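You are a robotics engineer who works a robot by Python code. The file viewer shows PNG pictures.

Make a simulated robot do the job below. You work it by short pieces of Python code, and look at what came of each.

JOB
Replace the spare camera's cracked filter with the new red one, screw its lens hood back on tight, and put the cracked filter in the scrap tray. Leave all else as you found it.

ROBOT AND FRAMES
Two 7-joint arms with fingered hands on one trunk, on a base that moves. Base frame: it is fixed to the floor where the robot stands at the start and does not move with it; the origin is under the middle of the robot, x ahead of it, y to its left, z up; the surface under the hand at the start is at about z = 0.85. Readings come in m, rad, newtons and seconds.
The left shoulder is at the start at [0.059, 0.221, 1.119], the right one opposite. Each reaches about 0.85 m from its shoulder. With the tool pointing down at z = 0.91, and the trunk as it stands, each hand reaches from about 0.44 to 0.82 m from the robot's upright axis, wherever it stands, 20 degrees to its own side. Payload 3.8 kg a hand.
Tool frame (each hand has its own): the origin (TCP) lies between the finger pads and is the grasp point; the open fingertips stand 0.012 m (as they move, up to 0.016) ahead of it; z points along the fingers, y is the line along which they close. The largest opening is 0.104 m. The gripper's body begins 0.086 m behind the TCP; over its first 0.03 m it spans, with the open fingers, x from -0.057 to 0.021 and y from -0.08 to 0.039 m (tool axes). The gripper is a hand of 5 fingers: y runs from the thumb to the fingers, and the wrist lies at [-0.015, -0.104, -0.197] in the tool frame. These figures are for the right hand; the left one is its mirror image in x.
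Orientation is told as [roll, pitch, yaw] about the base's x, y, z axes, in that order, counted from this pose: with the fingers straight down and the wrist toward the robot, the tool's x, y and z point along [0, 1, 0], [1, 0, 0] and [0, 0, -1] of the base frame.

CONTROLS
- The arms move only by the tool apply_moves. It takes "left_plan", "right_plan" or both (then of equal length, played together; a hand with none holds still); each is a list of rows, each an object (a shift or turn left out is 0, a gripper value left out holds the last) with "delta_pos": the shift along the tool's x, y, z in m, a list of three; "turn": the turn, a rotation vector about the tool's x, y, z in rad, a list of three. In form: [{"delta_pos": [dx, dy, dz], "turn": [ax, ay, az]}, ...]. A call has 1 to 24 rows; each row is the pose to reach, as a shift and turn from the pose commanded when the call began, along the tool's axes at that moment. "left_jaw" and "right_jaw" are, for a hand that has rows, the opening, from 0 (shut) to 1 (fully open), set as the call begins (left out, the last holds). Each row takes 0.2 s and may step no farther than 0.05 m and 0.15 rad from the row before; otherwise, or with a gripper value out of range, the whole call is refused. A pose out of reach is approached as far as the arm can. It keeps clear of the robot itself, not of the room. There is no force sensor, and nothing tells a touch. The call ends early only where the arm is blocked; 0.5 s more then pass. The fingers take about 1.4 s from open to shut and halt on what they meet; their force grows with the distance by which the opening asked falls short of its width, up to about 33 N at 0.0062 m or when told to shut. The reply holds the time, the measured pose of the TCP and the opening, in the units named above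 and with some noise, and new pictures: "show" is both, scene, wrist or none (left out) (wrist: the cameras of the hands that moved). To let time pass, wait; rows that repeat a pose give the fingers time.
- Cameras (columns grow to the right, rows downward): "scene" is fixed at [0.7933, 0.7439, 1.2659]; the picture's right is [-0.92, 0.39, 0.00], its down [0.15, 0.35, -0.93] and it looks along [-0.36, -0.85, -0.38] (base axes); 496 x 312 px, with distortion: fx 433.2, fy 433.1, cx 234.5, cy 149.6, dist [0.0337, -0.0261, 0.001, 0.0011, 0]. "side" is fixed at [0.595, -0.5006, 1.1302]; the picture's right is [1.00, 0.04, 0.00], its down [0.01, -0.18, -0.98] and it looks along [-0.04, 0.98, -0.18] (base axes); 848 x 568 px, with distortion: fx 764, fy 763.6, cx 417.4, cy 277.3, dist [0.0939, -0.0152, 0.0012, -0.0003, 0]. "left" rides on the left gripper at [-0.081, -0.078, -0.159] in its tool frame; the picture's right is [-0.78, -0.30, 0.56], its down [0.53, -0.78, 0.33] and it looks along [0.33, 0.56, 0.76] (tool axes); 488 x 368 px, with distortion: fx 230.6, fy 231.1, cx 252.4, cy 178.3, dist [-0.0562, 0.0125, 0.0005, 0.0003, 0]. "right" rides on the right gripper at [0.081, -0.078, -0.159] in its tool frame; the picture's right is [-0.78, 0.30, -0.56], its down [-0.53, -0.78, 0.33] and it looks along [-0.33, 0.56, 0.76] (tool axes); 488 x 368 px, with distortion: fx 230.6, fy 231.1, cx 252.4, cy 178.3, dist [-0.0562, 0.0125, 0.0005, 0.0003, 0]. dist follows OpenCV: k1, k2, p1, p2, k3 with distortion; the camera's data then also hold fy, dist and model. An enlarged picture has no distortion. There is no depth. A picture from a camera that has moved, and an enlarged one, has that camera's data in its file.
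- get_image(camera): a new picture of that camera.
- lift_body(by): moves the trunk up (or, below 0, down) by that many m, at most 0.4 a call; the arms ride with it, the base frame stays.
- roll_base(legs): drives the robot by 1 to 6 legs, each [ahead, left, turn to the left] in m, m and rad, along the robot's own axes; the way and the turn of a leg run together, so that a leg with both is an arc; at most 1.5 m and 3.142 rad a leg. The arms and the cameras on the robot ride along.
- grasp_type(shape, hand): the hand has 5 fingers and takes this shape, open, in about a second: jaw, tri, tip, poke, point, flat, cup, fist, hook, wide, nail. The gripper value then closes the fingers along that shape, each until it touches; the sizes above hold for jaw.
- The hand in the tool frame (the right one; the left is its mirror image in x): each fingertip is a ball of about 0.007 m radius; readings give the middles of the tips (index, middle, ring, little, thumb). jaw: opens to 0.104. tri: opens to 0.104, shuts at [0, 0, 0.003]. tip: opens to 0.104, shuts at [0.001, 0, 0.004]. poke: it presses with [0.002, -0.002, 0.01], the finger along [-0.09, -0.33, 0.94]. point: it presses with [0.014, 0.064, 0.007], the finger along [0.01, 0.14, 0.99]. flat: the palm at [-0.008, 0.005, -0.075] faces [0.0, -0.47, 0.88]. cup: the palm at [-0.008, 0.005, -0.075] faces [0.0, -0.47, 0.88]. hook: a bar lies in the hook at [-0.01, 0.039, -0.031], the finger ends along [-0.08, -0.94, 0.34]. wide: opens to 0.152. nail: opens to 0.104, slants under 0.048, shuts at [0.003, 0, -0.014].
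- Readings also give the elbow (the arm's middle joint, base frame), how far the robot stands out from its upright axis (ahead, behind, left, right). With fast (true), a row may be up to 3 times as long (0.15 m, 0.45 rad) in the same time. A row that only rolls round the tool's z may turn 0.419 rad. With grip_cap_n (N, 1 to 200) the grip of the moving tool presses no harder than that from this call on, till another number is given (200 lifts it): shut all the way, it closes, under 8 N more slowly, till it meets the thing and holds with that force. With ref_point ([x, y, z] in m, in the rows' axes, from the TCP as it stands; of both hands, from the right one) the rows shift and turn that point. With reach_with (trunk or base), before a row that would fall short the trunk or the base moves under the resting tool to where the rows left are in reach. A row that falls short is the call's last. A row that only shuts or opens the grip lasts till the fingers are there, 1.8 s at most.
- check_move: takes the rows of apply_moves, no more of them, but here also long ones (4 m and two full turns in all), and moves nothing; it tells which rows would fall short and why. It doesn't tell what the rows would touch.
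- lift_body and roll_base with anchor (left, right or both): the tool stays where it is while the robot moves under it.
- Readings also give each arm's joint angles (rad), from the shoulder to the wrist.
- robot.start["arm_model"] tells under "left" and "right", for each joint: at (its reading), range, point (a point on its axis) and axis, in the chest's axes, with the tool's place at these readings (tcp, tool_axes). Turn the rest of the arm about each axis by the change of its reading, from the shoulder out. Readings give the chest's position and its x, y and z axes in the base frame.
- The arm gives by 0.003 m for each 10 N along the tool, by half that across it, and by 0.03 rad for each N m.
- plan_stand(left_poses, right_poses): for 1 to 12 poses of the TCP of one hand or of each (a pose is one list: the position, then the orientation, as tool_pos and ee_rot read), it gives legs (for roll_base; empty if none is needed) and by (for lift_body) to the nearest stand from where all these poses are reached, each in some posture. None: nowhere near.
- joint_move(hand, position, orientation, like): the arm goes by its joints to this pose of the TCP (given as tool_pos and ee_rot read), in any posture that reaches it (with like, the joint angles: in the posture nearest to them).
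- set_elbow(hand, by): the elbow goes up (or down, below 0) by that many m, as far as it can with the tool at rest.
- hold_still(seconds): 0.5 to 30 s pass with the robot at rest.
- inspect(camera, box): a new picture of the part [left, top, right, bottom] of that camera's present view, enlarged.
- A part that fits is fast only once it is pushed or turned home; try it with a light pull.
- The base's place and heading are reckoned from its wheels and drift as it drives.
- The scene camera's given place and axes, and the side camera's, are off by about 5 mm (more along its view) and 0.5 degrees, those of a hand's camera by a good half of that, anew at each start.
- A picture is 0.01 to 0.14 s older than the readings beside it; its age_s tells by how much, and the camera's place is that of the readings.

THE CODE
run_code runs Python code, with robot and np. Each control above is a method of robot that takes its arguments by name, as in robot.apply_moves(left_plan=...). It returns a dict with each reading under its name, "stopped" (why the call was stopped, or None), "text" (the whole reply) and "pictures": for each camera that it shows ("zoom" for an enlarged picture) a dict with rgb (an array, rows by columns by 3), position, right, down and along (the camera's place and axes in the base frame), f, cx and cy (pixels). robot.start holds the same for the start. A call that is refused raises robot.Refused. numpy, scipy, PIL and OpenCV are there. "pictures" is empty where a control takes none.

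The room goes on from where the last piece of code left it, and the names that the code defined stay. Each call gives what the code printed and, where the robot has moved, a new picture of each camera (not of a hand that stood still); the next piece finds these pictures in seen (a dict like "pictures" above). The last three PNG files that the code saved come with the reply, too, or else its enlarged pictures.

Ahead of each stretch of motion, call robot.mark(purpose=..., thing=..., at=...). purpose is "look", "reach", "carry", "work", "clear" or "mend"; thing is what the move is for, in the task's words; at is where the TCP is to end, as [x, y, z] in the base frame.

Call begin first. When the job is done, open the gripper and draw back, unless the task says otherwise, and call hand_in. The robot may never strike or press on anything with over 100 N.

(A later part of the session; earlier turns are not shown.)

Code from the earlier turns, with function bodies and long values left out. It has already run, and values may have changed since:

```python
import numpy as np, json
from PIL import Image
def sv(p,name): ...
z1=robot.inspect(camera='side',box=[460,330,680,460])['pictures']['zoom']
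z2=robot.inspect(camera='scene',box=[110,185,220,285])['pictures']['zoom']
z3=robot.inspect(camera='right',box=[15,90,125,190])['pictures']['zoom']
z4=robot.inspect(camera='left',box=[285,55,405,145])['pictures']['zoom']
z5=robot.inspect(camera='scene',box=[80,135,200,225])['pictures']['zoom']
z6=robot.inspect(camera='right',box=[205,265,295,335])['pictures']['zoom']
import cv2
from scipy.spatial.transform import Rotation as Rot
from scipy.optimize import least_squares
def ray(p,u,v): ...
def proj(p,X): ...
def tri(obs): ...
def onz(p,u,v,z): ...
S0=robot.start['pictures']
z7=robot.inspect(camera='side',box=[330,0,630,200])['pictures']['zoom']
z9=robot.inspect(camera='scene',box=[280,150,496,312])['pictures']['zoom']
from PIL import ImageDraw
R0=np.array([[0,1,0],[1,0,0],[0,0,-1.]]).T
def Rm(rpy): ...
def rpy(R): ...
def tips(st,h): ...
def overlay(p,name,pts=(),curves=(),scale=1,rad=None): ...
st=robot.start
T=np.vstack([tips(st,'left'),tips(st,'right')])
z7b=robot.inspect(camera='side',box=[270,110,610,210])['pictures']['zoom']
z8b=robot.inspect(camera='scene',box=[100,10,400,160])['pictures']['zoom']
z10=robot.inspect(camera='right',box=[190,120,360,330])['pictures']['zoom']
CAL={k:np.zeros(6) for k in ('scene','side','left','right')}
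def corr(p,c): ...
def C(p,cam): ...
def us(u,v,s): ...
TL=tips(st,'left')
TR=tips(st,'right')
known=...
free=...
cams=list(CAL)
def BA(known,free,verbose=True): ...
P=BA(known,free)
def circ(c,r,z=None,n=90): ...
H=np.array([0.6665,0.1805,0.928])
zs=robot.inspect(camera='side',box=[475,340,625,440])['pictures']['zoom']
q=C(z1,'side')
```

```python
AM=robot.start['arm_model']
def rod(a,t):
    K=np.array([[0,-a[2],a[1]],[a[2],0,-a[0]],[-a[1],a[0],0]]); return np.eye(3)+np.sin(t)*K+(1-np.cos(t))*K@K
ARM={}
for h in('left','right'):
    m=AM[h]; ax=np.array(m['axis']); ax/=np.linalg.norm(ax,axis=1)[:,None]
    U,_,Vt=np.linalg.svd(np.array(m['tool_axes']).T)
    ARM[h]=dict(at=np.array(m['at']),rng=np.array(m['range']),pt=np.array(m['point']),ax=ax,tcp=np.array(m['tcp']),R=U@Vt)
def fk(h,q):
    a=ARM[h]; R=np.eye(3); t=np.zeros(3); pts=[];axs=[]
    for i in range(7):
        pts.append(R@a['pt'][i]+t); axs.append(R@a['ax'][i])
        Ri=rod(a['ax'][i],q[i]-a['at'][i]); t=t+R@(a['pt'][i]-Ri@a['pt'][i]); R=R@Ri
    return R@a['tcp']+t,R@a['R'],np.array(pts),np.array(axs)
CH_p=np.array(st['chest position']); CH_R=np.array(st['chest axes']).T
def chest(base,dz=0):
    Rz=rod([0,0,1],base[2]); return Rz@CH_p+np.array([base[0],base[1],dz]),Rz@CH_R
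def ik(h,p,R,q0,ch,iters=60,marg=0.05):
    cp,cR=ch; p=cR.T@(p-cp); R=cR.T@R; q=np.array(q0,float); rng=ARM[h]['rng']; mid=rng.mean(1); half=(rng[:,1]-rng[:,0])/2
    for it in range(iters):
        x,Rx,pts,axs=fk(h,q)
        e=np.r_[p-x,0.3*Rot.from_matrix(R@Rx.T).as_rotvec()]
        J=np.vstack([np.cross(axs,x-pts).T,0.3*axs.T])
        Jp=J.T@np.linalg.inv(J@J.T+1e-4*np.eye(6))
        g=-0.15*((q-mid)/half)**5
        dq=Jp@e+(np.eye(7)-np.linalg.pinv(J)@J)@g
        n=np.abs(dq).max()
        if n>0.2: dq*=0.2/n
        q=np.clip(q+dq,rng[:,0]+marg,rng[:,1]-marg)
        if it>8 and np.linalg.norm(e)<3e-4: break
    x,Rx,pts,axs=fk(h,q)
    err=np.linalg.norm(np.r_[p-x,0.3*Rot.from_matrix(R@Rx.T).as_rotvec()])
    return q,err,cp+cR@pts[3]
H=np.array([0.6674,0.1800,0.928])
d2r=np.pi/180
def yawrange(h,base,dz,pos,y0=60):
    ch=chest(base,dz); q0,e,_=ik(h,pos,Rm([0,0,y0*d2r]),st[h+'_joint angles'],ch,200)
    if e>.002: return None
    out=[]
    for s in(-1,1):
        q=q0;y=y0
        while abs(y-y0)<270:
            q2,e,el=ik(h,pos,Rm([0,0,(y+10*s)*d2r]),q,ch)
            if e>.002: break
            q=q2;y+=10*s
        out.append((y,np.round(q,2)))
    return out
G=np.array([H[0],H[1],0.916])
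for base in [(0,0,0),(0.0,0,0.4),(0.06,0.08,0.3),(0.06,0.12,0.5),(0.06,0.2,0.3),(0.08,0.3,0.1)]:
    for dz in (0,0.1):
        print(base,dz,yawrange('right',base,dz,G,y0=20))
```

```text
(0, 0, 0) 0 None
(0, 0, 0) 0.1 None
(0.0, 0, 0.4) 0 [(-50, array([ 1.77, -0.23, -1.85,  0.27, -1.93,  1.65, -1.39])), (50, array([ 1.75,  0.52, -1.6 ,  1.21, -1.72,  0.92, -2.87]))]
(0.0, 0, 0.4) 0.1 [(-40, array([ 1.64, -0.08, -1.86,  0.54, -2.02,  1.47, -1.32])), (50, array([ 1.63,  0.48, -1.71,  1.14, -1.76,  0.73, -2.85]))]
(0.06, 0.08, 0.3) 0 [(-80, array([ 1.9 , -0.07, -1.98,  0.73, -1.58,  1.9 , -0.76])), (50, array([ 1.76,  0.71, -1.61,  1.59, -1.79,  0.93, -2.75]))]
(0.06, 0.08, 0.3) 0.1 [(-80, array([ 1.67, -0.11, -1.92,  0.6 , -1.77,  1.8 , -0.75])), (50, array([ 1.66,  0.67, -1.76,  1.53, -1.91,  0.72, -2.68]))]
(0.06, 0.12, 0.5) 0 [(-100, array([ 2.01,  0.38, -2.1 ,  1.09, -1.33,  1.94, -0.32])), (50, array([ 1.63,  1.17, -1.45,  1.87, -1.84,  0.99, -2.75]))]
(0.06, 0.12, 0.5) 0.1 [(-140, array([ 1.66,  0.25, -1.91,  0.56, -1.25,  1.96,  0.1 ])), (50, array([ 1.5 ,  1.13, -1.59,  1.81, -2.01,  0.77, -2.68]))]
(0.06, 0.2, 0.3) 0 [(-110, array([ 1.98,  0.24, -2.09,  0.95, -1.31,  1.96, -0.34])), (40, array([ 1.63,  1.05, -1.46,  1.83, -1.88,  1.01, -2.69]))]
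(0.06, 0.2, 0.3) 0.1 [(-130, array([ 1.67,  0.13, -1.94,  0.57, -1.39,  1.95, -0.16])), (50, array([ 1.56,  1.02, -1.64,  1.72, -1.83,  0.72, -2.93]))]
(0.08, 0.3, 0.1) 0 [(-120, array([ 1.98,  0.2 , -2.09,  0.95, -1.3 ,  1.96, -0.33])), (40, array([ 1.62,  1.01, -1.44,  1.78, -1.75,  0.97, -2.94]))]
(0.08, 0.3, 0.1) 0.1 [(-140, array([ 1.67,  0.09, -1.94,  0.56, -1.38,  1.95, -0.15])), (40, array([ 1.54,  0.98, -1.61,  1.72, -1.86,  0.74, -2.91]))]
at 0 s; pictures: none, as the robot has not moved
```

```python
qf=np.array(st['right_joint angles']); qf[4]+=np.pi; qf[5]*=-1; qf[6]+=np.pi
def yawrange2(h,base,dz,pos,qs,y0=60):
    ch=chest(base,dz); q0,e,_=ik(h,pos,Rm([0,0,y0*d2r]),qs,ch,200)
    if e>.002: return None
    out=[]
    for s in(-1,1):
        q=q0;y=y0
        while abs(y-y0)<270:
            q2,e,el=ik(h,pos,Rm([0,0,(y+10*s)*d2r]),q,ch)
            if e>.002: break
            q=q2;y+=10*s
        out.append((y,np.round(q,2)))
    return out
byaw=5.3*d2r
def RL(a,roll=0): return rod([0,0,1],byaw)@rod([1,0,0],-a*d2r)@R0@rod([0,0,1],roll*d2r)
print(RL(52))
Bc=np.array([0.6795,0.1813,0.8824]); bu=np.array([np.cos(byaw),np.sin(byaw),0]); bv=np.array([-np.sin(byaw),np.cos(byaw),0])
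PL=Bc+0.021*bv; PL[2]=0.876
for base in [(0.0,0,0.4),(0.0,0,0.6),(0.06,0.08,0.3),(0.06,0.12,0.5),(0.06,0.2,0.3),(0.1,0.1,0.3),(0.1,0.1,0.5),(0.04,0.15,0.5)]:
    for dz in (0,):
        ch=chest(base,dz)
        print(base,dz,yawrange2('right',base,dz,G,qf,y0=40))
        print('   left',ik('left',PL,RL(52),st['left_joint angles'],ch,200))
        print('   red',yawrange2('right',base,dz,np.array([0.586,-0.214,0.86]),qf,y0=20))
za=robot.inspect(camera='side',box=[150,0,420,180])['pictures']['zoom']
overlay(C(za,'side'),'o1.png',[S0['left']['position'],np.array(st['left_tool_pos'])+Rm(st['left_ee_rot'])@np.array([0.015,-0.104,-0.197])],rad=0.01)
zb=robot.inspect(camera='left',box=[368,268,488,368])['pictures']['zoom']; sv(zb,'o2.png')
zc=robot.inspect(camera='scene',box=[240,0,496,130])['pictures']['zoom']
overlay(C(zc,'scene'),'o3.png',[S0['left']['position'],S0['right']['position']],rad=0.01,scale=2)
```

```text
[[-0.0569  0.9957  0.0728]
 [ 0.613   0.0924 -0.7846]
 [-0.788   0.     -0.6157]]
(0.0, 0, 0.4) 0 [(-50, array([ 1.72, -0.23, -1.47,  0.26,  0.83, -1.69,  1.72])), (100, array([ 1.61,  0.17, -1.02,  0.44,  1.62, -1.39, -1.15]))]
   left (array([ 1.3203, -0.0946, -0.4115,  0.4082,  1.2904, -0.9508, -0.0818]), np.float64(1.6773725654248418e-05), array([0.2369, 0.2972, 1.0259]))
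   red [(-120, array([ 1.89,  1.04, -1.95,  1.51,  1.53, -1.96,  2.92])), (170, array([ 1.62,  1.06, -1.58,  1.13,  1.96, -1.96, -2.45]))]
(0.0, 0, 0.6) 0 [(-70, array([ 1.77,  0.13, -1.69,  0.54,  1.15, -1.92,  2.15])), (120, array([ 1.57,  0.45, -1.03,  0.58,  1.74, -1.58, -1.39]))]
   left (array([ 1.3494, -0.2688, -0.724 ,  0.3639,  1.5092, -0.8588, -0.0761]), np.float64(0.04082716225820082), array([0.1958, 0.2847, 1.0345]))
   red [(-80, array([ 1.1 ,  1.58, -1.11,  2.  ,  1.07, -1.89,  2.39])), (170, array([ 1.42,  1.42, -1.38,  1.32,  1.97, -1.94, -2.42]))]
(0.06, 0.08, 0.3) 0 [(-80, array([ 1.84, -0.05, -1.85,  0.73,  1.42, -1.95,  2.38])), (140, array([ 1.69,  0.01, -1.16,  0.2 ,  1.77, -1.83, -1.87]))]
   left (array([ 0.8731,  0.155 , -0.5184,  1.3159,  1.0351, -0.9672,  0.4882]), np.float64(5.883631251603877e-06), array([0.2396, 0.3987, 0.9144]))
   red [(-90, array([ 1.54,  1.34, -1.53,  1.96,  1.07, -1.96,  2.44])), (170, array([ 1.63,  1.21, -1.6 ,  1.34,  1.94, -1.96, -2.49]))]
(0.06, 0.12, 0.5) 0 [(-100, array([ 2.  ,  0.38, -2.07,  1.09,  1.79, -1.96,  2.83])), (170, array([ 1.7 ,  0.52, -1.5 ,  0.76,  2.05, -1.96, -2.12]))]
   left (array([ 1.0258, -0.1211, -0.72  ,  1.0303,  1.0695, -0.8727,  0.4323]), np.float64(3.058689938926317e-05), array([0.2348, 0.4048, 0.9478]))
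   red [(-130, array([ 0.7 ,  1.66, -0.76,  1.79,  1.46, -1.96,  2.92])), (170, array([ 1.33,  1.6 , -1.35,  1.43,  1.93, -1.95, -2.61]))]
(0.06, 0.2, 0.3) 0 [(-110, array([ 1.98,  0.24, -2.08,  0.95,  1.82, -1.96,  2.8 ])), (150, array([ 1.64,  0.46, -1.32,  0.74,  1.96, -1.91, -1.92]))]
   left (array([ 0.9081,  0.0107, -0.7213,  1.2996,  0.8302, -0.8485,  0.7511]), np.float64(1.5855660097537828e-05), array([0.2587, 0.4754, 0.9183]))
   red [(-110, array([ 1.12,  1.48, -1.09,  1.74,  1.08, -1.95,  2.41])), (140, array([ 1.44,  1.34, -1.37,  1.03,  1.98, -1.95, -2.41]))]
(0.1, 0.1, 0.3) 0 [(-90, array([ 1.97,  0.05, -2.01,  0.99,  1.73, -1.94,  2.69])), (160, array([ 1.65,  0.22, -1.34,  0.68,  1.95, -1.9 , -1.93]))]
   left (array([ 0.756 ,  0.2068, -0.5403,  1.5383,  0.9563, -0.9825,  0.6156]), np.float64(4.901772712980503e-06), array([0.2497, 0.4246, 0.8929]))
   red [(-90, array([ 1.25,  1.48, -1.26,  2.12,  1.05, -1.96,  2.46])), (170, array([ 1.48,  1.36, -1.44,  1.53,  1.92, -1.96, -2.45]))]
(0.1, 0.1, 0.5) 0 [(-100, array([ 2.07,  0.35, -2.15,  1.22,  1.92, -1.91,  2.95])), (180, array([ 1.7 ,  0.54, -1.5 ,  0.97,  2.06, -1.96, -2.11]))]
   left (array([ 0.9068,  0.0074, -0.7061,  1.292 ,  1.0297, -0.9395,  0.5122]), np.float64(1.64896061925847e-05), array([0.2402, 0.4088, 0.9183]))
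   red [(-20, array([ 1.33,  2.32, -1.58,  2.46,  0.8 , -0.9 ,  1.37])), (200, array([ 1.08,  1.68, -1.14,  1.78,  1.76, -1.96, -2.87]))]
(0.04, 0.15, 0.5) 0 [(-100, array([ 1.99,  0.45, -2.06,  1.09,  1.72, -1.96,  2.77])), (160, array([ 1.65,  0.59, -1.35,  0.75,  1.97, -1.95, -2.02]))]
   left (array([ 1.1002, -0.2214, -0.7498,  0.8599,  1.0918, -0.8064,  0.4056]), np.float64(4.1960284526002515e-05), array([0.2341, 0.4122, 0.9692]))
   red [(-130, array([ 0.81,  1.64, -0.86,  1.67,  1.39, -1.96,  2.8 ])), (160, array([ 1.39,  1.56, -1.41,  1.22,  1.95, -1.96, -2.6 ]))]
at 0 s; pictures: o1.png, o2.png, o3.png
```

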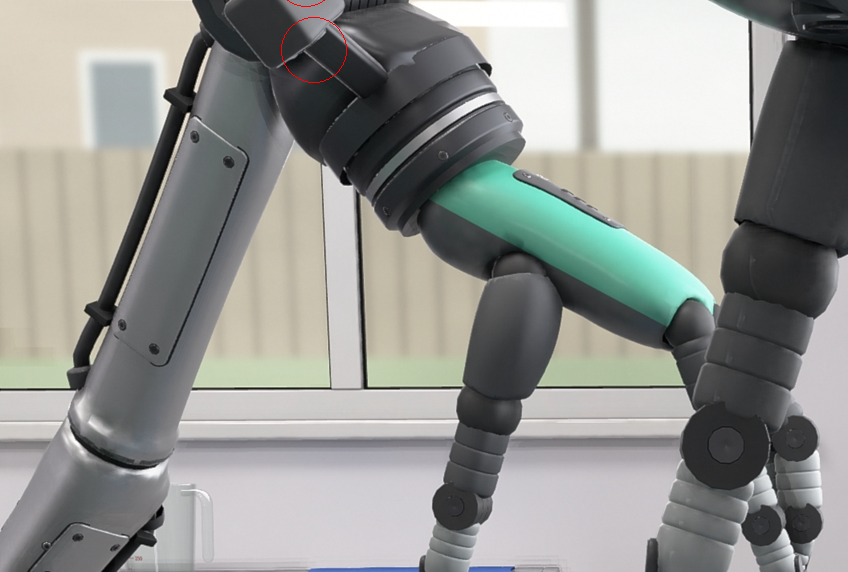

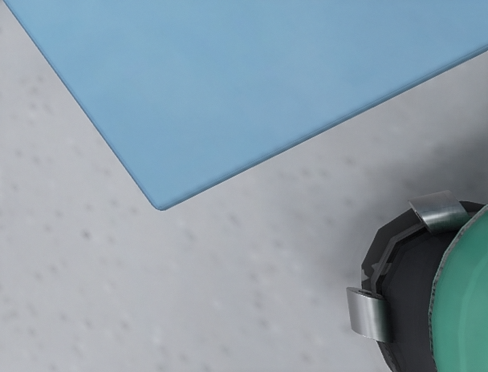

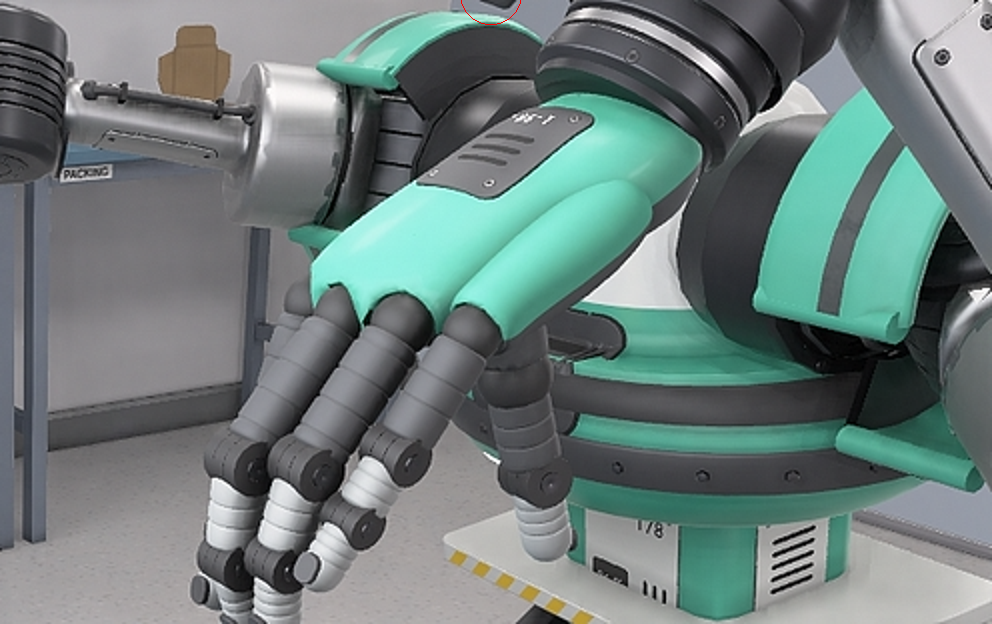

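```python
q=C(zb,'left')
for uv in [(362,275),(348,290),(380,228),(410,203),(445,192),(432,300),(450,245),(485,207),(352,332)]:
    print(uv,[onz(q,*uv,z)[:2] for z in (0.0,0.15,0.3)])
q=C(z9,'scene')
print('leg at y=0.29',[ (lambda o,d:o+d*(0.29-o[1])/d[1])(*ray(q,*uv)) for uv in [(232,250),(228,310),(192,270),(192,310)]])
print('scissor',[ (lambda o,d:o+d*(y-o[1])/d[1])(*ray(q,*uv)) for uv,y in [((170,72),-0.12),((285,160),0.12),((458,265),0.12)]])
print('green',[[onz(q,*uv,z) for z in (0.2,0.3)] for uv in [(360,275),(390,285),(140,305)]])
zd=robot.inspect(camera='scene',box=[290,240,450,312])['pictures']['zoom']; overlay(zd,'o1.png',scale=2)
G=np.array([H[0],H[1],0.916])
ps=robot.plan_stand(left_poses=[list(PL)+list(rpy(RL(52)))],right_poses=[list(G)+[0,0,y*d2r] for y in (30,90,150)]+[[0.586,-0.214,0.86,0,0,0.8]])
print(ps)
print(robot.check_move(right_plan=[{'delta_pos':[0,0,0],'turn':[0,0,-0.2*i]} for i in range(1,12)])['text'])
```

```text
(362, 275) [array([0.1559, 0.2608]), array([0.1857, 0.2613]), array([0.2155, 0.2618])]
(348, 290) [array([0.1474, 0.2803]), array([0.1782, 0.2785]), array([0.2091, 0.2766])]
(380, 228) [array([0.1873, 0.2202]), array([0.2133, 0.2256]), array([0.2394, 0.2309])]
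(410, 203) [array([0.1999, 0.1826]), array([0.2244, 0.1925]), array([0.2489, 0.2024])]
(445, 192) [array([0.2008, 0.15  ]), array([0.2252, 0.1638]), array([0.2496, 0.1776])]
(432, 300) [array([0.1254, 0.2199]), array([0.1589, 0.2253]), array([0.1923, 0.2307])]
(450, 245) [array([0.1612, 0.1762]), array([0.1904, 0.1869]), array([0.2196, 0.1976])]
(485, 207) [array([0.1819, 0.1294]), array([0.2086, 0.1457]), array([0.2352, 0.162 ])]
(352, 332) [array([0.1161, 0.2998]), array([0.1507, 0.2956]), array([0.1853, 0.2914])]
leg at y=0.29 [array([0.3734, 0.29  , 0.7823]), array([0.3688, 0.29  , 0.7134]), array([0.4143, 0.29  , 0.7744]), array([0.4094, 0.29  , 0.7285])]
scissor [array([ 0.1525, -0.12  ,  0.7112]), array([0.1564, 0.12  , 0.7126]), array([-0.2053,  0.12  ,  0.4364])]
green [[array([-0.3017, -0.1104,  0.2   ]), array([-0.1991, -0.03  ,  0.3   ])], [array([-0.3314, -0.0691,  0.2   ]), array([-0.2261,  0.0074,  0.3   ])], [array([ 0.1096, -0.2053,  0.2   ]), array([ 0.1737, -0.116 ,  0.3   ])]]
{'stopped': None, 'text': 'legs: [[0.075, 0.15, 0.0], [0.0, 0.0, 0.524]]\nby: -0.2', 'legs': [[0.075, 0.15, 0.0], [0.0, 0.0, 0.524]], 'by': -0.2, 'pictures': {}}
right hand would fall short: row 4, 5, 6, 7, 8, 9, 10, 11 (row 4: joint 7 at its end (1 is at the shoulder); short by 0.0 m and 0.052 rad; no clear posture reaches the last pose from here; it does with the base 0.1 m ahead and 0.0 to the left; it does with the tool turned by [0.314, -0.419, 0.0] rad about the base axes; with reach_with the robot looks for a place from which the rows are in reach)
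right fingertips at the last pose, as now bent (base frame): [[0.568, 0.011, 1.108], [0.581, 0.021, 1.107], [0.595, 0.031, 1.111], [0.609, 0.039, 1.13], [0.642, -0.08, 1.109]]
at 0 s; pictures: scene, side, o1.png
```

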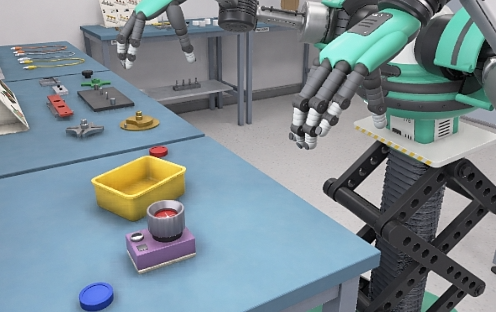

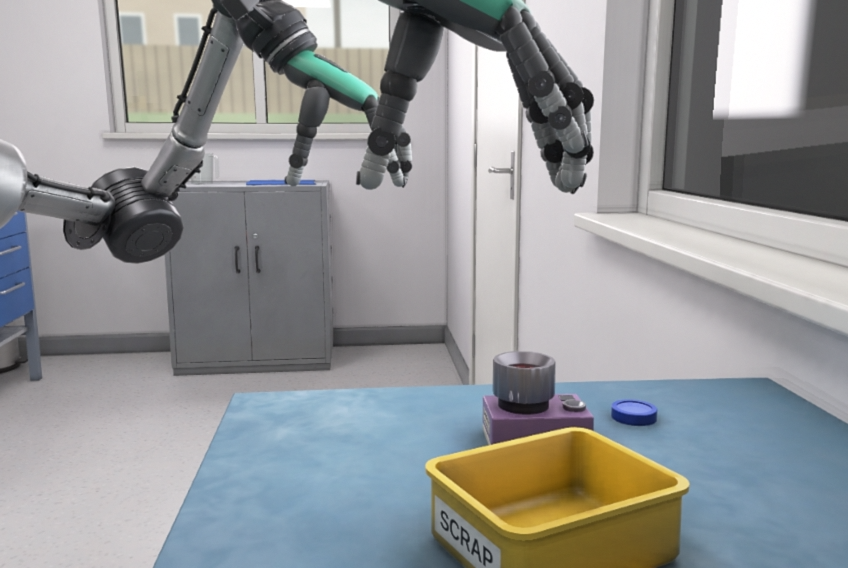

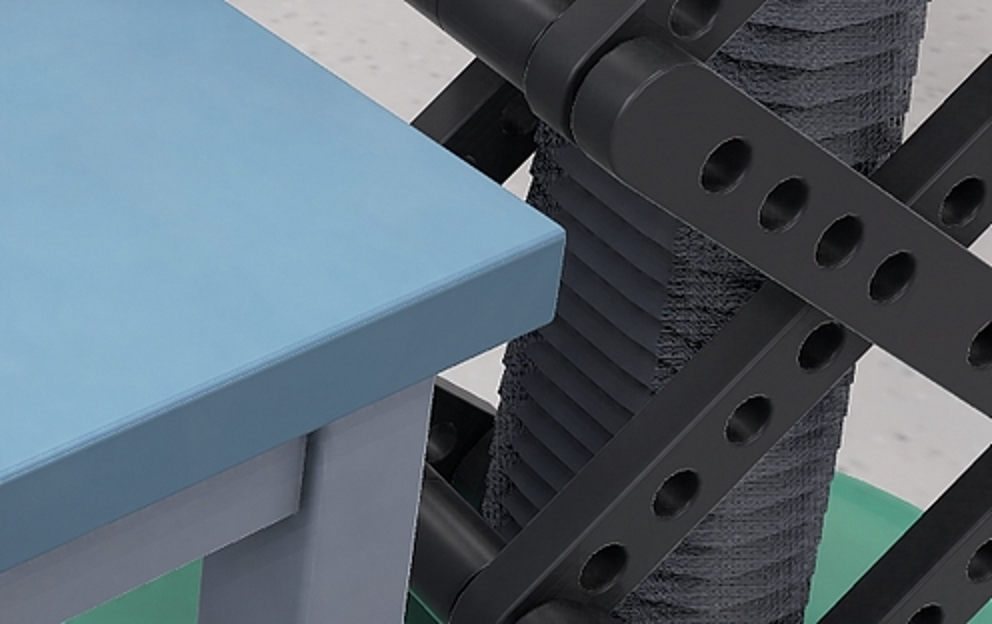

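```python
base=(0.07,0.10,0.45); ch=chest(base)
qR,e,el=ik('right',np.array(st['right_tool_pos']),Rm([0,0,0]),st['right_joint angles'],ch,200); print(qR,e,el)
qL,e,el=ik('left',np.array(st['left_tool_pos']),Rm([0,0,0]),st['left_joint angles'],ch,200); print(qL,e,el)
def dev(h,qa,qb,ch):
    Ps=np.array([ch[0]+ch[1]@fk(h,qa+(qb-qa)*s)[0] for s in np.linspace(0,1,21)])
    a,b=Ps[0],Ps[-1]; t=np.clip((Ps-a)@(b-a)/((b-a)@(b-a)),0,1)
    return np.linalg.norm(Ps-(a+t[:,None]*(b-a)),axis=1).max(),Ps
for y in (30,40,60,90):
  for z in (0.98,1.03):
    qT,e,el=ik('right',np.array([H[0],H[1],z]),Rm([0,0,y*d2r]),qf,ch,200)
    d,Ps=dev('right',qR,qT,ch); print(y,z,qT,round(e,4),el,round(d,3),Ps[10])
q=qf
for y in range(20,171,10):
    q,e,el=ik('right',G,Rm([0,0,y*d2r]),q,ch,200); print(y,q,round(e,4),el)
```

```text
[ 1.8213  1.4639 -1.0182  2.1758 -1.8012  1.7984 -2.1071] 4.405967439808883e-07 [ 0.3937 -0.3089  1.1401]
[ 1.5449  0.5506 -0.8488  1.9895  1.1426 -1.7632  0.7386] 0.00012083759859047488 [0.202  0.5577 1.0879]
30 0.98 [ 1.5838  0.9518 -1.2167  1.8781  1.0765 -1.367   0.8245] 0.0 [ 0.4878 -0.1902  1.0998] 0.334 [0.6012 0.232  1.338 ]
30 1.03 [ 1.6787  0.9216 -1.1838  1.8354  1.1529 -1.4532  0.7883] 0.0 [ 0.4921 -0.1819  1.1185] 0.341 [0.6019 0.2215 1.3759]
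40 0.98 [ 1.5522  0.9753 -1.1771  1.8548  1.1673 -1.2893  0.6104] 0.0 [ 0.4844 -0.1971  1.0959] 0.333 [0.6007 0.2259 1.3401]
40 1.03 [ 1.644   0.9428 -1.1409  1.8122  1.237  -1.384   0.5819] 0.0 [ 0.4894 -0.1881  1.1133] 0.341 [0.6021 0.2153 1.3782]
60 0.98 [ 1.5034  0.9809 -1.1088  1.761   1.3959 -1.2112  0.1438] 0.0 [ 0.4825 -0.1997  1.0891] 0.336 [0.6103 0.2123 1.3532]
60 1.03 [ 1.5913  0.9456 -1.0699  1.7185  1.4435 -1.3165  0.1398] 0.0 [ 0.4884 -0.1898  1.1051] 0.345 [0.6129 0.2014 1.3902]
90 0.98 [ 1.4715  0.8824 -1.0253  1.5243  1.7079 -1.3347 -0.5434] 0.0 [ 0.4919 -0.1746  1.0799] 0.354 [0.6545 0.1893 1.3876]
90 1.03 [ 1.5594  0.8462 -0.9911  1.4803  1.7239 -1.434  -0.5111] 0.0 [ 0.4976 -0.1639  1.0973] 0.366 [0.657  0.1774 1.4211]
20 [ 1.5027  0.9329 -1.308   1.9011  0.8956 -1.3561  1.0747] 0.0 [ 0.4876 -0.1857  1.0807]
30 [ 1.4951  0.9737 -1.2977  1.8949  0.975  -1.2427  0.8785] 0.0 [ 0.4829 -0.1968  1.0818]
40 [ 1.4829  1.0018 -1.2803  1.8716  1.0785 -1.1482  0.6577] 0.0 [ 0.4792 -0.2044  1.0817]
50 [ 1.4685  1.0154 -1.2584  1.8321  1.2052 -1.081   0.4135] 0.0 [ 0.4771 -0.2083  1.0806]
60 [ 1.4521  1.0136 -1.2314  1.7777  1.3468 -1.0497  0.1525] 0.0 [ 0.4768 -0.2082  1.0785]
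70 [ 1.4339  0.9957 -1.1982  1.71    1.4878 -1.0592 -0.1122] 0.0 [ 0.4783 -0.2041  1.075 ]
80 [ 1.416   0.9625 -1.1603  1.6306  1.6118 -1.1082 -0.3658] 0.0 [ 0.4814 -0.196   1.0705]
90 [ 1.4036  0.9157 -1.1232  1.5413  1.7093 -1.1889 -0.5989] 0.0 [ 0.4857 -0.1841  1.0659]
100 [ 1.4021  0.8588 -1.0944  1.4437  1.78   -1.2902 -0.8105] 0.0 [ 0.4907 -0.169   1.0624]
110 [ 1.4151  0.7957 -1.0814  1.339   1.83   -1.4013 -1.005 ] 0.0 [ 0.4961 -0.1514  1.0614]
120 [ 1.4435  0.7296 -1.0896  1.2288  1.8673 -1.5134 -1.1889] 0.0 [ 0.5013 -0.1319  1.0638]
130 [ 1.4852  0.662  -1.1215  1.114   1.8981 -1.621  -1.3684] 0.0 [ 0.5059 -0.1113  1.0696]
140 [ 1.5356  0.5924 -1.1757  0.9957  1.9254 -1.722  -1.5485] 0.0 [ 0.5092 -0.0895  1.0782]
150 [ 1.5886  0.5188 -1.2467  0.8751  1.9481 -1.8163 -1.7328] 0.0 [ 0.5109 -0.0666  1.0882]
160 [ 1.638   0.4398 -1.3267  0.7534  1.9616 -1.9045 -1.9237] 0.0 [ 0.5102 -0.0424  1.0982]
170 [ 1.7021  0.3584 -1.4788  0.6324  2.0202 -1.9571 -2.1314] 0.0043 [ 0.5072 -0.0177  1.1112]
at 0 s; pictures: none, as the robot has not moved
```

```python
robot.mark(purpose='reach',thing='spare camera (body, to hold it)',at=[float(v) for v in PL])
r=robot.grasp_type(shape='tri',hand='left'); print(r['text'])
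za=robot.inspect(camera='side',box=[250,60,450,210])['pictures']['zoom']; sv(za,'o1.png')
zc=robot.inspect(camera='scene',box=[270,10,420,160])['pictures']['zoom']; overlay(zc,'o2.png',scale=2)
```

```text
t: 0.9
left_tool_pos: [0.4819, 0.3443, 1.0865]
left_ee_rot: [0.001, 0.0, 0.003]
left_grip_width: 0.1022
left_shape: tri
left_fingertips: [[-0.0077, 0.0577, 0.0022], [0.0084, 0.0586, 0.0044], [0.0249, -0.008, -0.0491], [0.0356, -0.0087, -0.0549], [-0.0002, -0.059, 0.0017]]
left_joint angles: [0.99, 1.005, -0.075, 2.004, 1.094, -1.894, 0.426]
left_elbow: [0.1967, 0.4654, 1.0324]
right_tool_pos: [0.6083, -0.0327, 1.1104]
right_ee_rot: [-0.001, 0.001, 0.0]
right_grip_width: 0.1036
right_shape: jaw
right_fingertips: [[0.0061, 0.058, 0.0032], [-0.0113, 0.0584, 0.0035], [-0.0286, 0.0595, -0.0003], [-0.0428, 0.0575, -0.0197], [-0.0008, -0.0594, 0.0019]]
right_joint angles: [1.878, 0.354, -1.196, 1.403, -2.073, 1.655, -2.206]
right_elbow: [0.3428, -0.2942, 1.1676]
trunk travel left (down, up): [-0.2, 0.256]
robot x, y, heading: [0.0018, 0.0011, -0.005]
stands out: [0.684, 0.316, 0.544, 0.373]
chest position: [0.0196, -0.0002, 1.1268]
chest axes: [[0.9851, 0.0, -0.1722], [0.0, 1.0, -0.0001], [0.1722, 0.0001, 0.9851]]
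at 1 s; pictures: scene, side, o1.png, o2.png
```

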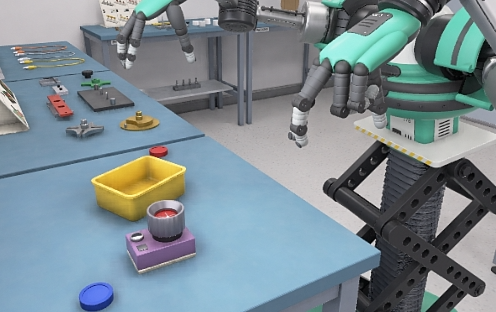

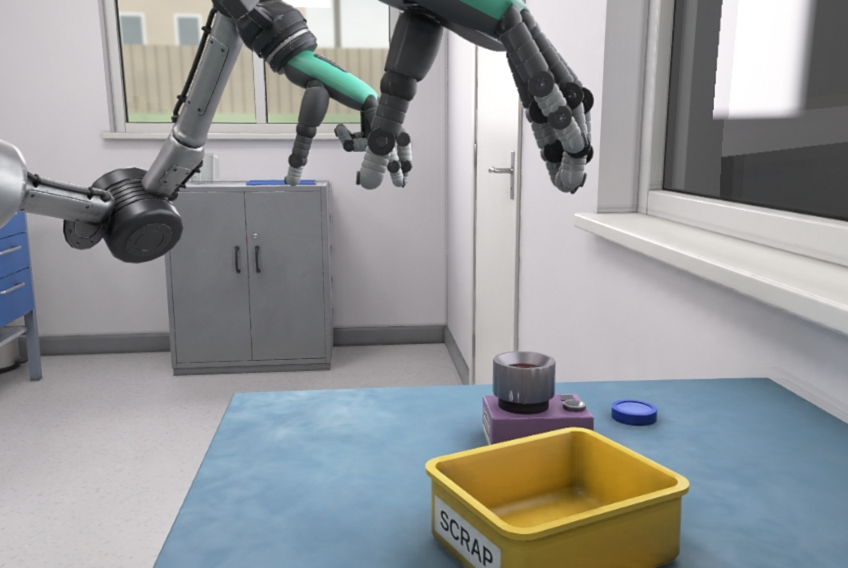

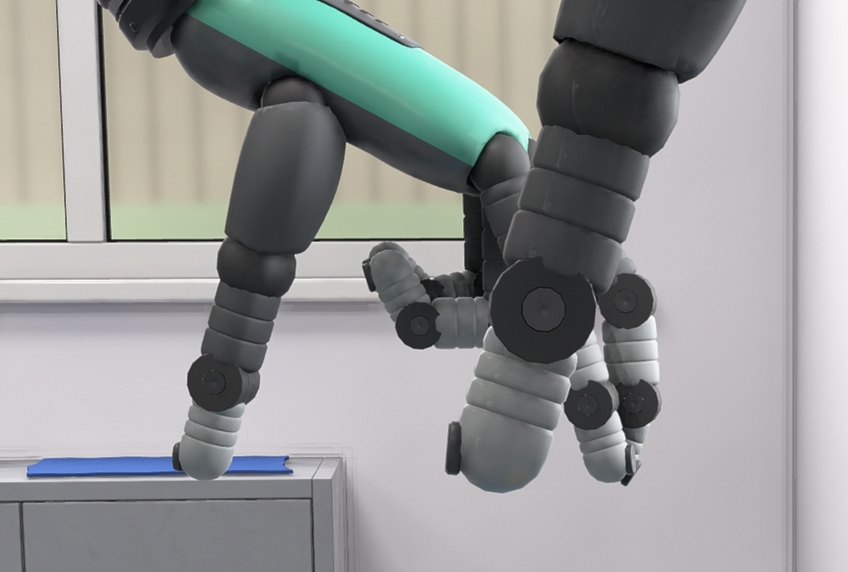

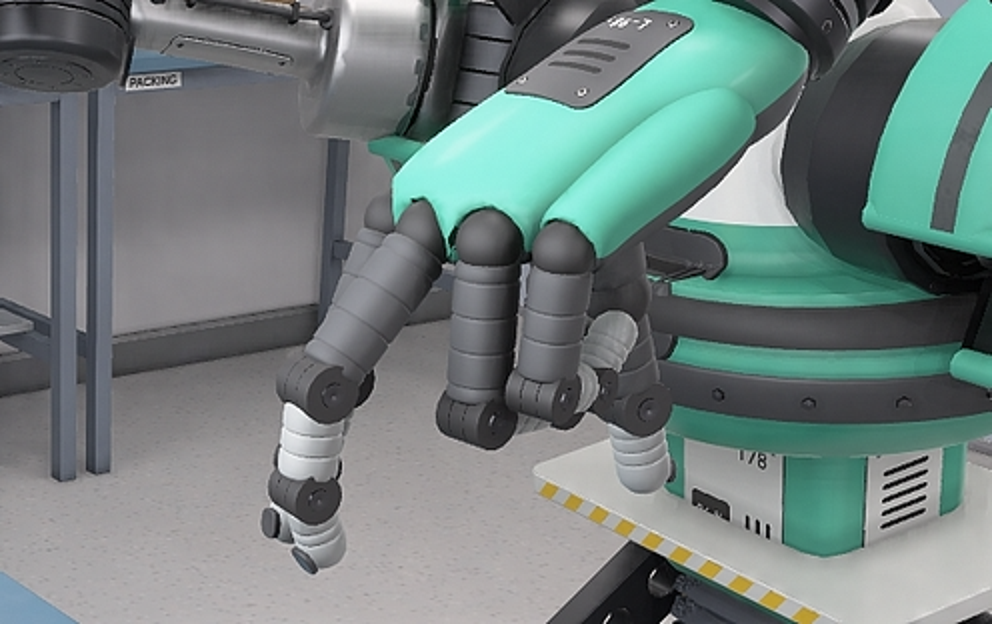

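```python
pl=np.array(r['left_tool_pos']); Rl=Rm(r['left_ee_rot'])
def ontool(q,uv,x):
    o,d=ray(q,*uv); o=Rl.T@(o-pl); d=Rl.T@d; return o+d*(x-o[0])/d[0]
qs=C(za,'side'); qc=C(zc,'scene')
for n,uv,x in [('thumbIP',(212,378),-0.008),('thumbMCP',(256,265),0),('thumbCMC',(295,95),0),('indexMCP',(502,160),-0.012),('ringDIP',(418,325),0.018),('indexDIP',(590,405),-0.014),('midPIP',(627,300),0.0),('midDIP',(636,403),0.002)]:
    print(n,ontool(qs,uv,x))
for n,uv,xs in [('litPIP',(563,402),(0.044,0.05)),('ringPIP',(495,428),(0.03,0.035)),('midPIP',(330,398),(0.014,0.018)),('litMCP',(563,245),(0.04,0.046)),('ringMCP',(490,238),(0.024,0.028)),('midMCP',(418,228),(0.006,0.01))]:
    print(n,[ontool(qc,us(*uv,2),x) for x in xs])
# right-hand joints from the first side zoom
pr=np.array(st['right_tool_pos']); Rr=Rm(st['right_ee_rot'])
def ontoolR(q,uv,x):
    o,d=ray(q,*uv); o=Rr.T@(o-pr); d=Rr.T@d; return o+d*(x-o[0])/d[0]
for n,uv,x in [('litMCP',(508,60),-0.044),('litPIP',(597,238),-0.05),('ringPIP',(678,272),-0.035),('thumbIP',(145,400),-0.008),('thumbMCP',(195,240),0)]:
    print(n,ontoolR(C(z7,'side'),uv,x))
```

```text
thumbIP [-0.008  -0.0547 -0.0197]
thumbMCP [ 0.     -0.0425 -0.0516]
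thumbCMC [ 0.     -0.03   -0.0991]
indexMCP [-0.012   0.03   -0.0804]
ringDIP [ 0.018   0.0016 -0.0343]
indexDIP [-0.014   0.0544 -0.0124]
midPIP [ 0.      0.0643 -0.0416]
midDIP [ 0.002   0.0666 -0.0123]
litPIP [array([ 0.044 ,  0.0116, -0.0408]), array([ 0.05  ,  0.0166, -0.0431])]
ringPIP [array([ 0.03  ,  0.0215, -0.0309]), array([ 0.035 ,  0.0254, -0.0329])]
midPIP [array([ 0.014 ,  0.0631, -0.0399]), array([ 0.018 ,  0.0657, -0.0414])]
litMCP [array([ 0.04  ,  0.0138, -0.0811]), array([ 0.046 ,  0.0187, -0.0827])]
ringMCP [array([ 0.024 ,  0.0242, -0.0807]), array([ 0.028 ,  0.0272, -0.0817])]
midMCP [array([ 0.006 ,  0.0339, -0.0807]), array([ 0.01  ,  0.0367, -0.0817])]
litMCP [-0.044   0.0199 -0.0831]
litPIP [-0.05    0.037  -0.0498]
ringPIP [-0.035   0.0547 -0.0442]
thumbIP [-0.008  -0.0529 -0.0192]
thumbMCP [ 0.     -0.0426 -0.0527]
at 1 s; pictures: none, as the robot has not moved
```

```python
def handpts(h,w=0.102):
    k=(0.102-w)/2
    T=[(0,-0.030,-0.099,.014),(0,-0.0425+.45*k,-0.052,.011),(0,-0.054+.8*k,-0.02,.009),(0,-0.059+k,0.002,.0075)]
    I=[(-0.012,0.03,-0.080,.01),(-0.01,0.047-.4*k,-0.037,.009),(-0.009,0.054-.8*k,-0.012,.008),(-0.0077,0.0577-k,0.002,.007)]
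    M=[(0.007,0.034,-0.081,.01),(0.008,0.064-.4*k,-0.041,.009),(0.008,0.066-.8*k,-0.012,.008),(0.0084,0.0586-k,0.0044,.007)]
    Rg=[(0.026,0.026,-0.081,.01),(0.027,0.024,-0.032,.009),(0.025,0.002,-0.034,.008),(0.025,-0.008,-0.049,.007)]
    L=[(0.045,0.018,-0.082,.011),(0.042,0.014,-0.042,.010),(0.038,-0.003,-0.042,.008),(0.0356,-0.009,-0.055,.007)]
    ch={'thumb':T,'index':I,'mid':M,'ring':Rg,'lit':L}
    for i,f in enumerate((I,M,Rg,L)): ch['palm%d'%i]=[(f[0][0],f[0][1]-.004,f[0][2]-.004,.012),(0.015+(f[0][0]-0.015)*.55,-0.045,-0.119,.018)]
    W=np.array([0.015,-0.104,-0.197]); a7=np.array([0,.602,.799])
    ch['flange']=[tuple(W)+(.036,),tuple(W+.06*a7)+(.038,)]
    c=np.array([-0.081,-0.078,-0.159])-0.013*np.array([.33,.56,.76])
    ch['cam']=[tuple(c)+(.02,),tuple(c)+(.02,)]
    ch['bracket']=[tuple(c)+(.008,),tuple(W+.04*a7)+(.008,)]
    pts=[];nm=[]
    for n,cs in ch.items():
        cs=np.array(cs)
        for a,b in zip(cs[:-1],cs[1:]):
            for s in np.linspace(0,1,7): pts.append(a+(b-a)*s); nm.append(n)
    pts=np.array(pts)
    if h=='right': pts[:,0]*=-1
    return pts,nm
def place(h,p,R,w,elbow=None):
    pts,nm=handpts(h,w); X=np.c_[p+pts[:,:3]@R.T,pts[:,3]]
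    if elbow is not None:
        W=p+R@np.array([0.015 if h=='left' else -0.015,-0.104,-0.197])
        E=np.array([np.r_[W+(elbow-W)*s,0.032] for s in np.linspace(0,1,14)]); X=np.vstack([X,E]); nm=nm+['forearm']*14
    return X,nm
def gap(A,B):
    (X,n1),(Y,n2)=A,B
    D=np.linalg.norm(X[:,None,:3]-Y[None,:,:3],axis=2)-X[:,None,3]-Y[None,:,3]
    i,j=np.unravel_index(D.argmin(),D.shape); return round(D[i,j],4),n1[i],n2[j]
base=(0.06,0.12,0.45); ch=chest(base)
for a,zt in ((50,0.872),(55,0.873),(60,0.875)):
    PL=Bc+0.021*bv; PL[2]=zt
    qL,e,elL=ik('left',PL,RL(a),st['left_joint angles'],ch,200)
    A=place('left',PL,RL(a),0.09,elL)
    i=(A[0][:-14,2]-A[0][:-14,3]).argmin()
    print('a',a,'lowest',A[0][i,2]-A[0][i,3],A[1][i],qL,e,elL)
    q=np.array(st['right_joint angles'])
    for y in range(50,-111,-15):
        q,e,el=ik('right',G,Rm([0,0,y*d2r]),q,ch,200)
        print('  ',y,round(e,4),gap(A,place('right',G,Rm([0,0,y*d2r]),0.075,el)),q if a==55 else '',el if a==55 else '')
```

```text
a 50 lowest 0.8557369611951798 mid [ 0.9984 -0.0561 -0.7104  1.1135  1.0109 -0.8908  0.4908] 2.1188999523623412e-05 [0.2382 0.4118 0.9397]
   50 0.0 (np.float64(0.0087), 'index', 'mid')  
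   35 0.0 (np.float64(0.0124), 'index', 'index')  
   20 0.0 (np.float64(0.0144), 'index', 'index')  
   5 0.0 (np.float64(0.0019), 'cam', 'cam')  
   -10 0.0 (np.float64(0.0022), 'cam', 'cam')  
   -25 0.0 (np.float64(0.0144), 'thumb', 'thumb')  
   -40 0.0 (np.float64(0.0035), 'cam', 'flange')  
   -55 0.0 (np.float64(-0.0047), 'cam', 'flange')  
   -70 0.0 (np.float64(-0.0019), 'cam', 'flange')  
   -85 0.0 (np.float64(0.0095), 'cam', 'flange')  
   -100 0.0 (np.float64(0.0225), 'palm0', 'thumb')  
a 55 lowest 0.8526858244666062 lit [ 0.9682 -0.0646 -0.6648  1.0936  1.0876 -0.8676  0.4291] 2.2695677887125162e-05 [0.2342 0.4083 0.9336]
   50 0.0 (np.float64(0.0117), 'index', 'mid') [ 1.4797  1.0661 -1.2727  1.8226 -1.8901  1.053  -2.7847] [ 0.4608 -0.2009  1.0853]
   35 0.0 (np.float64(0.0144), 'index', 'index') [ 1.5547  1.0514 -1.3677  1.8816 -2.0659  1.1337 -2.4033] [ 0.4647 -0.1959  1.0941]
   20 0.0 (np.float64(0.016), 'index', 'index') [ 1.6226  1.0034 -1.449   1.9038 -2.1828  1.2713 -2.0702] [ 0.4723 -0.1826  1.1018]
   5 0.0 (np.float64(0.0129), 'cam', 'cam') [ 1.6993  0.9309 -1.5387  1.8874 -2.2269  1.4242 -1.7766] [ 0.4816 -0.1627  1.1124]
   -10 0.0 (np.float64(0.0074), 'cam', 'cam') [ 1.7875  0.8407 -1.6426  1.8338 -2.1976  1.5619 -1.5073] [ 0.4904 -0.1377  1.1276]
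   -25 0.0 (np.float64(0.016), 'thumb', 'thumb') [ 1.8764  0.7384 -1.7527  1.7468 -2.1032  1.6681 -1.2568] [ 0.4962 -0.1095  1.1461]
   -40 0.0 (np.float64(0.0099), 'thumb', 'thumb') [ 1.9511  0.6304 -1.8565  1.6319 -1.9622  1.7422 -1.0299] [ 0.4982 -0.0798  1.1641]
   -55 0.0 (np.float64(0.0068), 'thumb', 'thumb') [ 2.      0.525  -1.944   1.4948 -1.799   1.7958 -0.832 ] [ 0.4971 -0.0507  1.1774]
   -70 0.0 (np.float64(0.0092), 'thumb', 'thumb') [ 2.0194  0.4298 -2.0102  1.3407 -1.635   1.8439 -0.6609] [ 0.4943 -0.0241  1.1834]
   -85 0.0 (np.float64(0.0166), 'thumb', 'thumb') [ 2.0115  0.3492 -2.0541  1.174  -1.4834  1.8963 -0.5069] [ 0.4912 -0.0011  1.1819]
   -100 0.0 (np.float64(0.025), 'index', 'thumb') [ 1.9833  0.2832 -2.0779  0.9988 -1.3487  1.9536 -0.3589] [0.4885 0.0182 1.1745]
a 60 lowest 0.8496269330410535 lit [ 0.9414 -0.0771 -0.6187  1.0698  1.1675 -0.8518  0.3641] 2.458649671174967e-05 [0.231  0.4039 0.9285]
   50 0.0 (np.float64(0.0132), 'index', 'mid')  
   35 0.0 (np.float64(0.0155), 'index', 'index')  
   20 0.0 (np.float64(0.0167), 'index', 'index')  
   5 0.0 (np.float64(0.0212), 'index', 'index')  
   -10 0.0 (np.float64(0.0169), 'cam', 'cam')  
   -25 0.0 (np.float64(0.0165), 'thumb', 'thumb')  
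   -40 0.0 (np.float64(0.0111), 'thumb', 'thumb')  
   -55 0.0 (np.float64(0.0088), 'thumb', 'thumb')  
   -70 0.0 (np.float64(0.0113), 'thumb', 'thumb')  
   -85 0.0 (np.float64(0.0186), 'thumb', 'thumb')  
   -100 0.0 (np.float64(0.0265), 'index', 'thumb')
at 1 s; pictures: none, as the robot has not moved
```

```python
G=np.array([H[0],H[1],0.921])
RH=[]
q=np.array(st['right_joint angles'])
for y in range(45,-91,-9):
    q,e,el=ik('right',G,Rm([0,0,y*d2r]),q,ch,200); RH.append(place('right',G,Rm([0,0,y*d2r]),0.072,el))
RHall=(np.vstack([x[0] for x in RH]),sum([x[1] for x in RH],[]))
def Lpose(a,roll,dy,v,z):
    R=rod([0,0,1],dy*d2r)@RL(a,roll); p=Bc+v*bv; p[2]=z; return p,R
best=[]
for a in (52,55,58):
 for roll in (-4,0,4):
  for dy in (-6,-3,0,4):
   for v in (0.019,0.021,0.023):
    for z in (0.872,0.874,0.876):
      p,R=Lpose(a,roll,dy,v,z); A=place('left',p,R,0.09)
      tp=p+np.array([[0,-0.053,0.002],[-0.0077,0.052,0.002],[0.0084,0.052,0.0044]])@R.T
      vv=(tp-Bc)@bv; low=(A[0][:,2]-A[0][:,3]).min()
      if vv.max()>0.0245 or tp[:,2].max()>0.8785 or low<0.8535: continue
      best.append((gap(A,RHall),a,roll,dy,v,z,round(low,4),vv,tp[:,2]))
best.sort(key=lambda x:-x[0][0])
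for b in best[:8]: print(b)
robot.mark(purpose='reach',thing='spare camera and its lens hood (stand where both hands reach)',at=[float(v) for v in st['right_tool_pos']])
r=robot.roll_base(legs=[[0.083,0.104,0.455]],anchor='both'); print(r['text'])
```

```text
((np.float64(0.0055), 'cam', 'flange'), 52, 0, -3, 0.023, 0.872, np.float64(0.8548), array([0.0242, 0.014 , 0.022 ]), array([0.8708, 0.8768, 0.8627]))
((np.float64(0.0041), 'cam', 'flange'), 52, 0, -3, 0.021, 0.872, np.float64(0.8548), array([0.0222, 0.012 , 0.02  ]), array([0.8708, 0.8768, 0.8627]))
((np.float64(0.0039), 'cam', 'flange'), 55, -4, -6, 0.021, 0.876, np.float64(0.855), array([0.0228, 0.0116, 0.0189]), array([0.8779, 0.8782, 0.8636]))
((np.float64(0.0038), 'cam', 'flange'), 52, 0, -6, 0.019, 0.872, np.float64(0.8548), array([0.023 , 0.0073, 0.0153]), array([0.8708, 0.8768, 0.8627]))
((np.float64(0.0035), 'cam', 'cam'), 55, -4, -3, 0.023, 0.876, np.float64(0.855), array([0.022 , 0.0163, 0.0236]), array([0.8779, 0.8782, 0.8636]))
((np.float64(0.0033), 'cam', 'flange'), 52, 0, 0, 0.021, 0.872, np.float64(0.8548), array([0.0194, 0.0147, 0.0227]), array([0.8708, 0.8768, 0.8627]))
((np.float64(0.0031), 'cam', 'cam'), 55, -4, -3, 0.021, 0.876, np.float64(0.855), array([0.02  , 0.0143, 0.0216]), array([0.8779, 0.8782, 0.8636]))
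((np.float64(0.0028), 'cam', 'flange'), 52, 0, -3, 0.019, 0.872, np.float64(0.8548), array([0.0202, 0.01  , 0.018 ]), array([0.8708, 0.8768, 0.8627]))
t: 5.3
left_tool_pos: [0.4793, 0.3473, 1.0866]
left_ee_rot: [-0.002, 0.0, 0.005]
left_grip_width: 0.1022
left_shape: tri
left_fingertips: [[-0.0077, 0.0577, 0.0022], [0.0084, 0.0586, 0.0044], [0.0247, -0.0077, -0.0543], [0.0356, -0.0078, -0.0617], [-0.0001, -0.0604, 0.0025]]
left_joint angles: [1.401, 0.318, -0.684, 1.936, 0.923, -1.934, 0.646]
left_elbow: [0.2225, 0.5328, 1.0444]
right_tool_pos: [0.6068, -0.0312, 1.1108]
right_ee_rot: [0.004, -0.003, 0.005]
right_grip_width: 0.1036
right_shape: jaw
right_fingertips: [[0.0061, 0.058, 0.0032], [-0.0113, 0.0584, 0.0035], [-0.0286, 0.0595, -0.0003], [-0.0428, 0.0575, -0.0197], [-0.0008, -0.0594, 0.0019]]
right_joint angles: [1.754, 1.518, -0.956, 2.143, -1.801, 1.761, -2.176]
right_elbow: [0.3671, -0.2985, 1.1344]
trunk travel left (down, up): [-0.2, 0.256]
robot x, y, heading: [0.0556, 0.1207, 0.461]
stands out: [0.558, 0.388, 0.362, 0.579]
chest position: [0.0735, 0.1266, 1.1253]
chest axes: [[0.8822, 0.4384, -0.172], [-0.445, 0.8955, 0.0003], [0.1541, 0.0763, 0.9851]]
at 5 s; pictures: scene, left, side
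```

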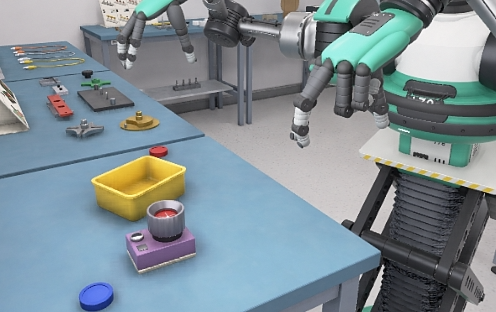

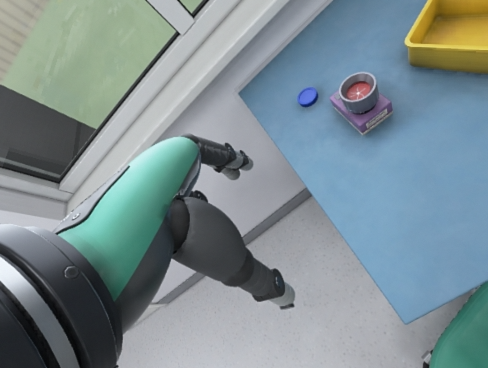

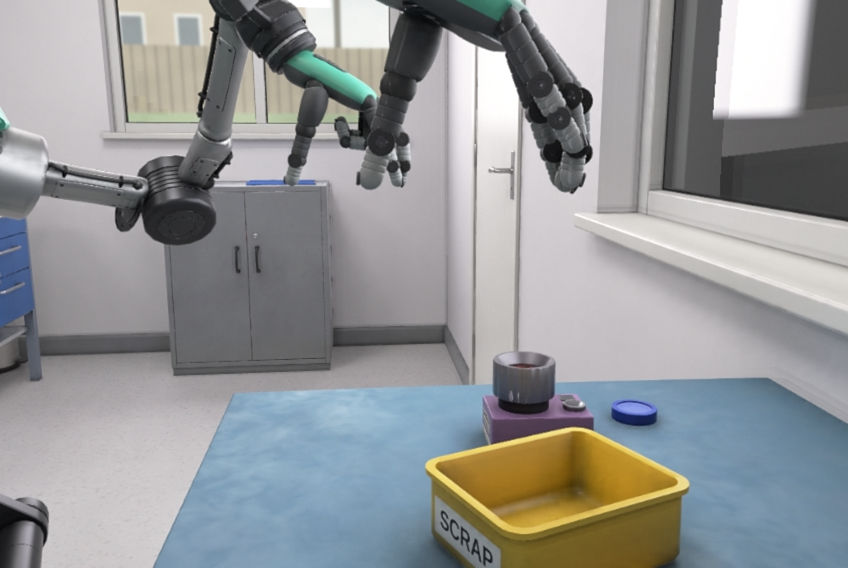

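```python
st1=r
n4=robot.inspect(camera='left',box=[285,55,405,145])['pictures']['zoom']
n3=robot.inspect(camera='right',box=[15,90,125,190])['pictures']['zoom']
n6=robot.inspect(camera='right',box=[205,265,295,335])['pictures']['zoom']
n7=robot.inspect(camera='side',box=[270,110,610,210])['pictures']['zoom']
n8=robot.inspect(camera='scene',box=[100,10,400,160])['pictures']['zoom']
def gray(p): return cv2.GaussianBlur(cv2.cvtColor(np.asarray(p['rgb']).astype(np.uint8),cv2.COLOR_RGB2GRAY),(0,0),1.0)
def track(p0,p1,uv,win=41):
    a,s,e=cv2.calcOpticalFlowPyrLK(gray(p0),gray(p1),np.float32([[uv]]),None,winSize=(win,win),maxLevel=2); return a.ravel().astype(float)
obs=[]
for cam,p0,p1,items in [('left',z4,n4,[('crack',(290,167)),('c-+',(293,296)),('c--',(425,199)),('blue',(87,177))]),('right',z3,n3,[('crack',(222,163)),('knob',(333,130)),('c-+',(88,226)),('c--',(270,304))]),('right',z6,n6,[('red',(235,225))])]:
    for n,uv in items:
        uv1=track(p0,p1,uv); X=onz(C(p0,cam),*uv,P[n][2]); X1=onz(C(p1,cam),*uv1,P[n][2])
        print(cam,n,uv1-uv,X,X1-X); obs.append((X,X1))
# fingertips in the fixed cameras
for cam,p0,p1,h,i,uv in [('side',z7b,n7,'left',4,us(92,535,1.6)),('side',z7b,n7,'right',4,us(408,523,1.6)),('scene',z8b,n8,'right',4,us(379,281,2.5)),('scene',z8b,n8,'left',4,us(1158,545,2.5))]:
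    uv1=track(p0,p1,uv,25); q=C(p0,cam)
    X0=np.array(st[h+'_tool_pos']);X1=np.array(st1[h+'_tool_pos']); d=(X0-q['position'])@q['along']
    print(cam,h,'seen shift mm',(uv1-uv)*d/q['f']*1000,'read shift mm',(proj(q,X1)[0]-proj(q,X0)[0])*d/q['f']*1000)
```

```text
left crack [ 0.9691 -3.9061] [0.6654 0.1823 0.9146] [-0.0008  0.0011  0.    ]
left c-+ [ 0.9483 -3.5513] [0.6327 0.2074 0.8816] [-0.0011  0.0011  0.    ]
left c-- [ 0.4723 -2.7487] [0.6368 0.1469 0.8822] [-0.0012  0.0014  0.    ]
left blue [ 1.8592 -4.0112] [0.7852 0.2445 0.8603] [-0.0015  0.0006  0.    ]
right crack [8.2001 5.2277] [0.6661 0.182  0.9146] [-0.0015  0.0017  0.    ]
right knob [6.6606 4.708 ] [0.714  0.1737 0.8887] [-0.0013  0.0021 -0.    ]
right c-+ [-16.3849 -29.6739] [0.6322 0.2075 0.8816] [0.0053 0.0155 0.    ]
right c-- [6.5769 4.2131] [0.6375 0.1463 0.8822] [-0.0014  0.0017  0.    ]
right red [6.9075 4.9411] [ 0.5704 -0.2172  0.8587] [0.0007 0.0012 0.    ]
side left seen shift mm [-1.368  -0.2992] read shift mm [-2.2845 -0.3727]
side right seen shift mm [0.2533 0.2508] read shift mm [-1.6304 -0.5852]
scene right seen shift mm [0.7083 0.4323] read shift mm [ 1.9314 -0.3425]
scene left seen shift mm [36.1479 10.8295] read shift mm [4.0778 0.3818]
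at 5 s; pictures: 030_zoom.png, 031_zoom.png, 032_zoom.png
```

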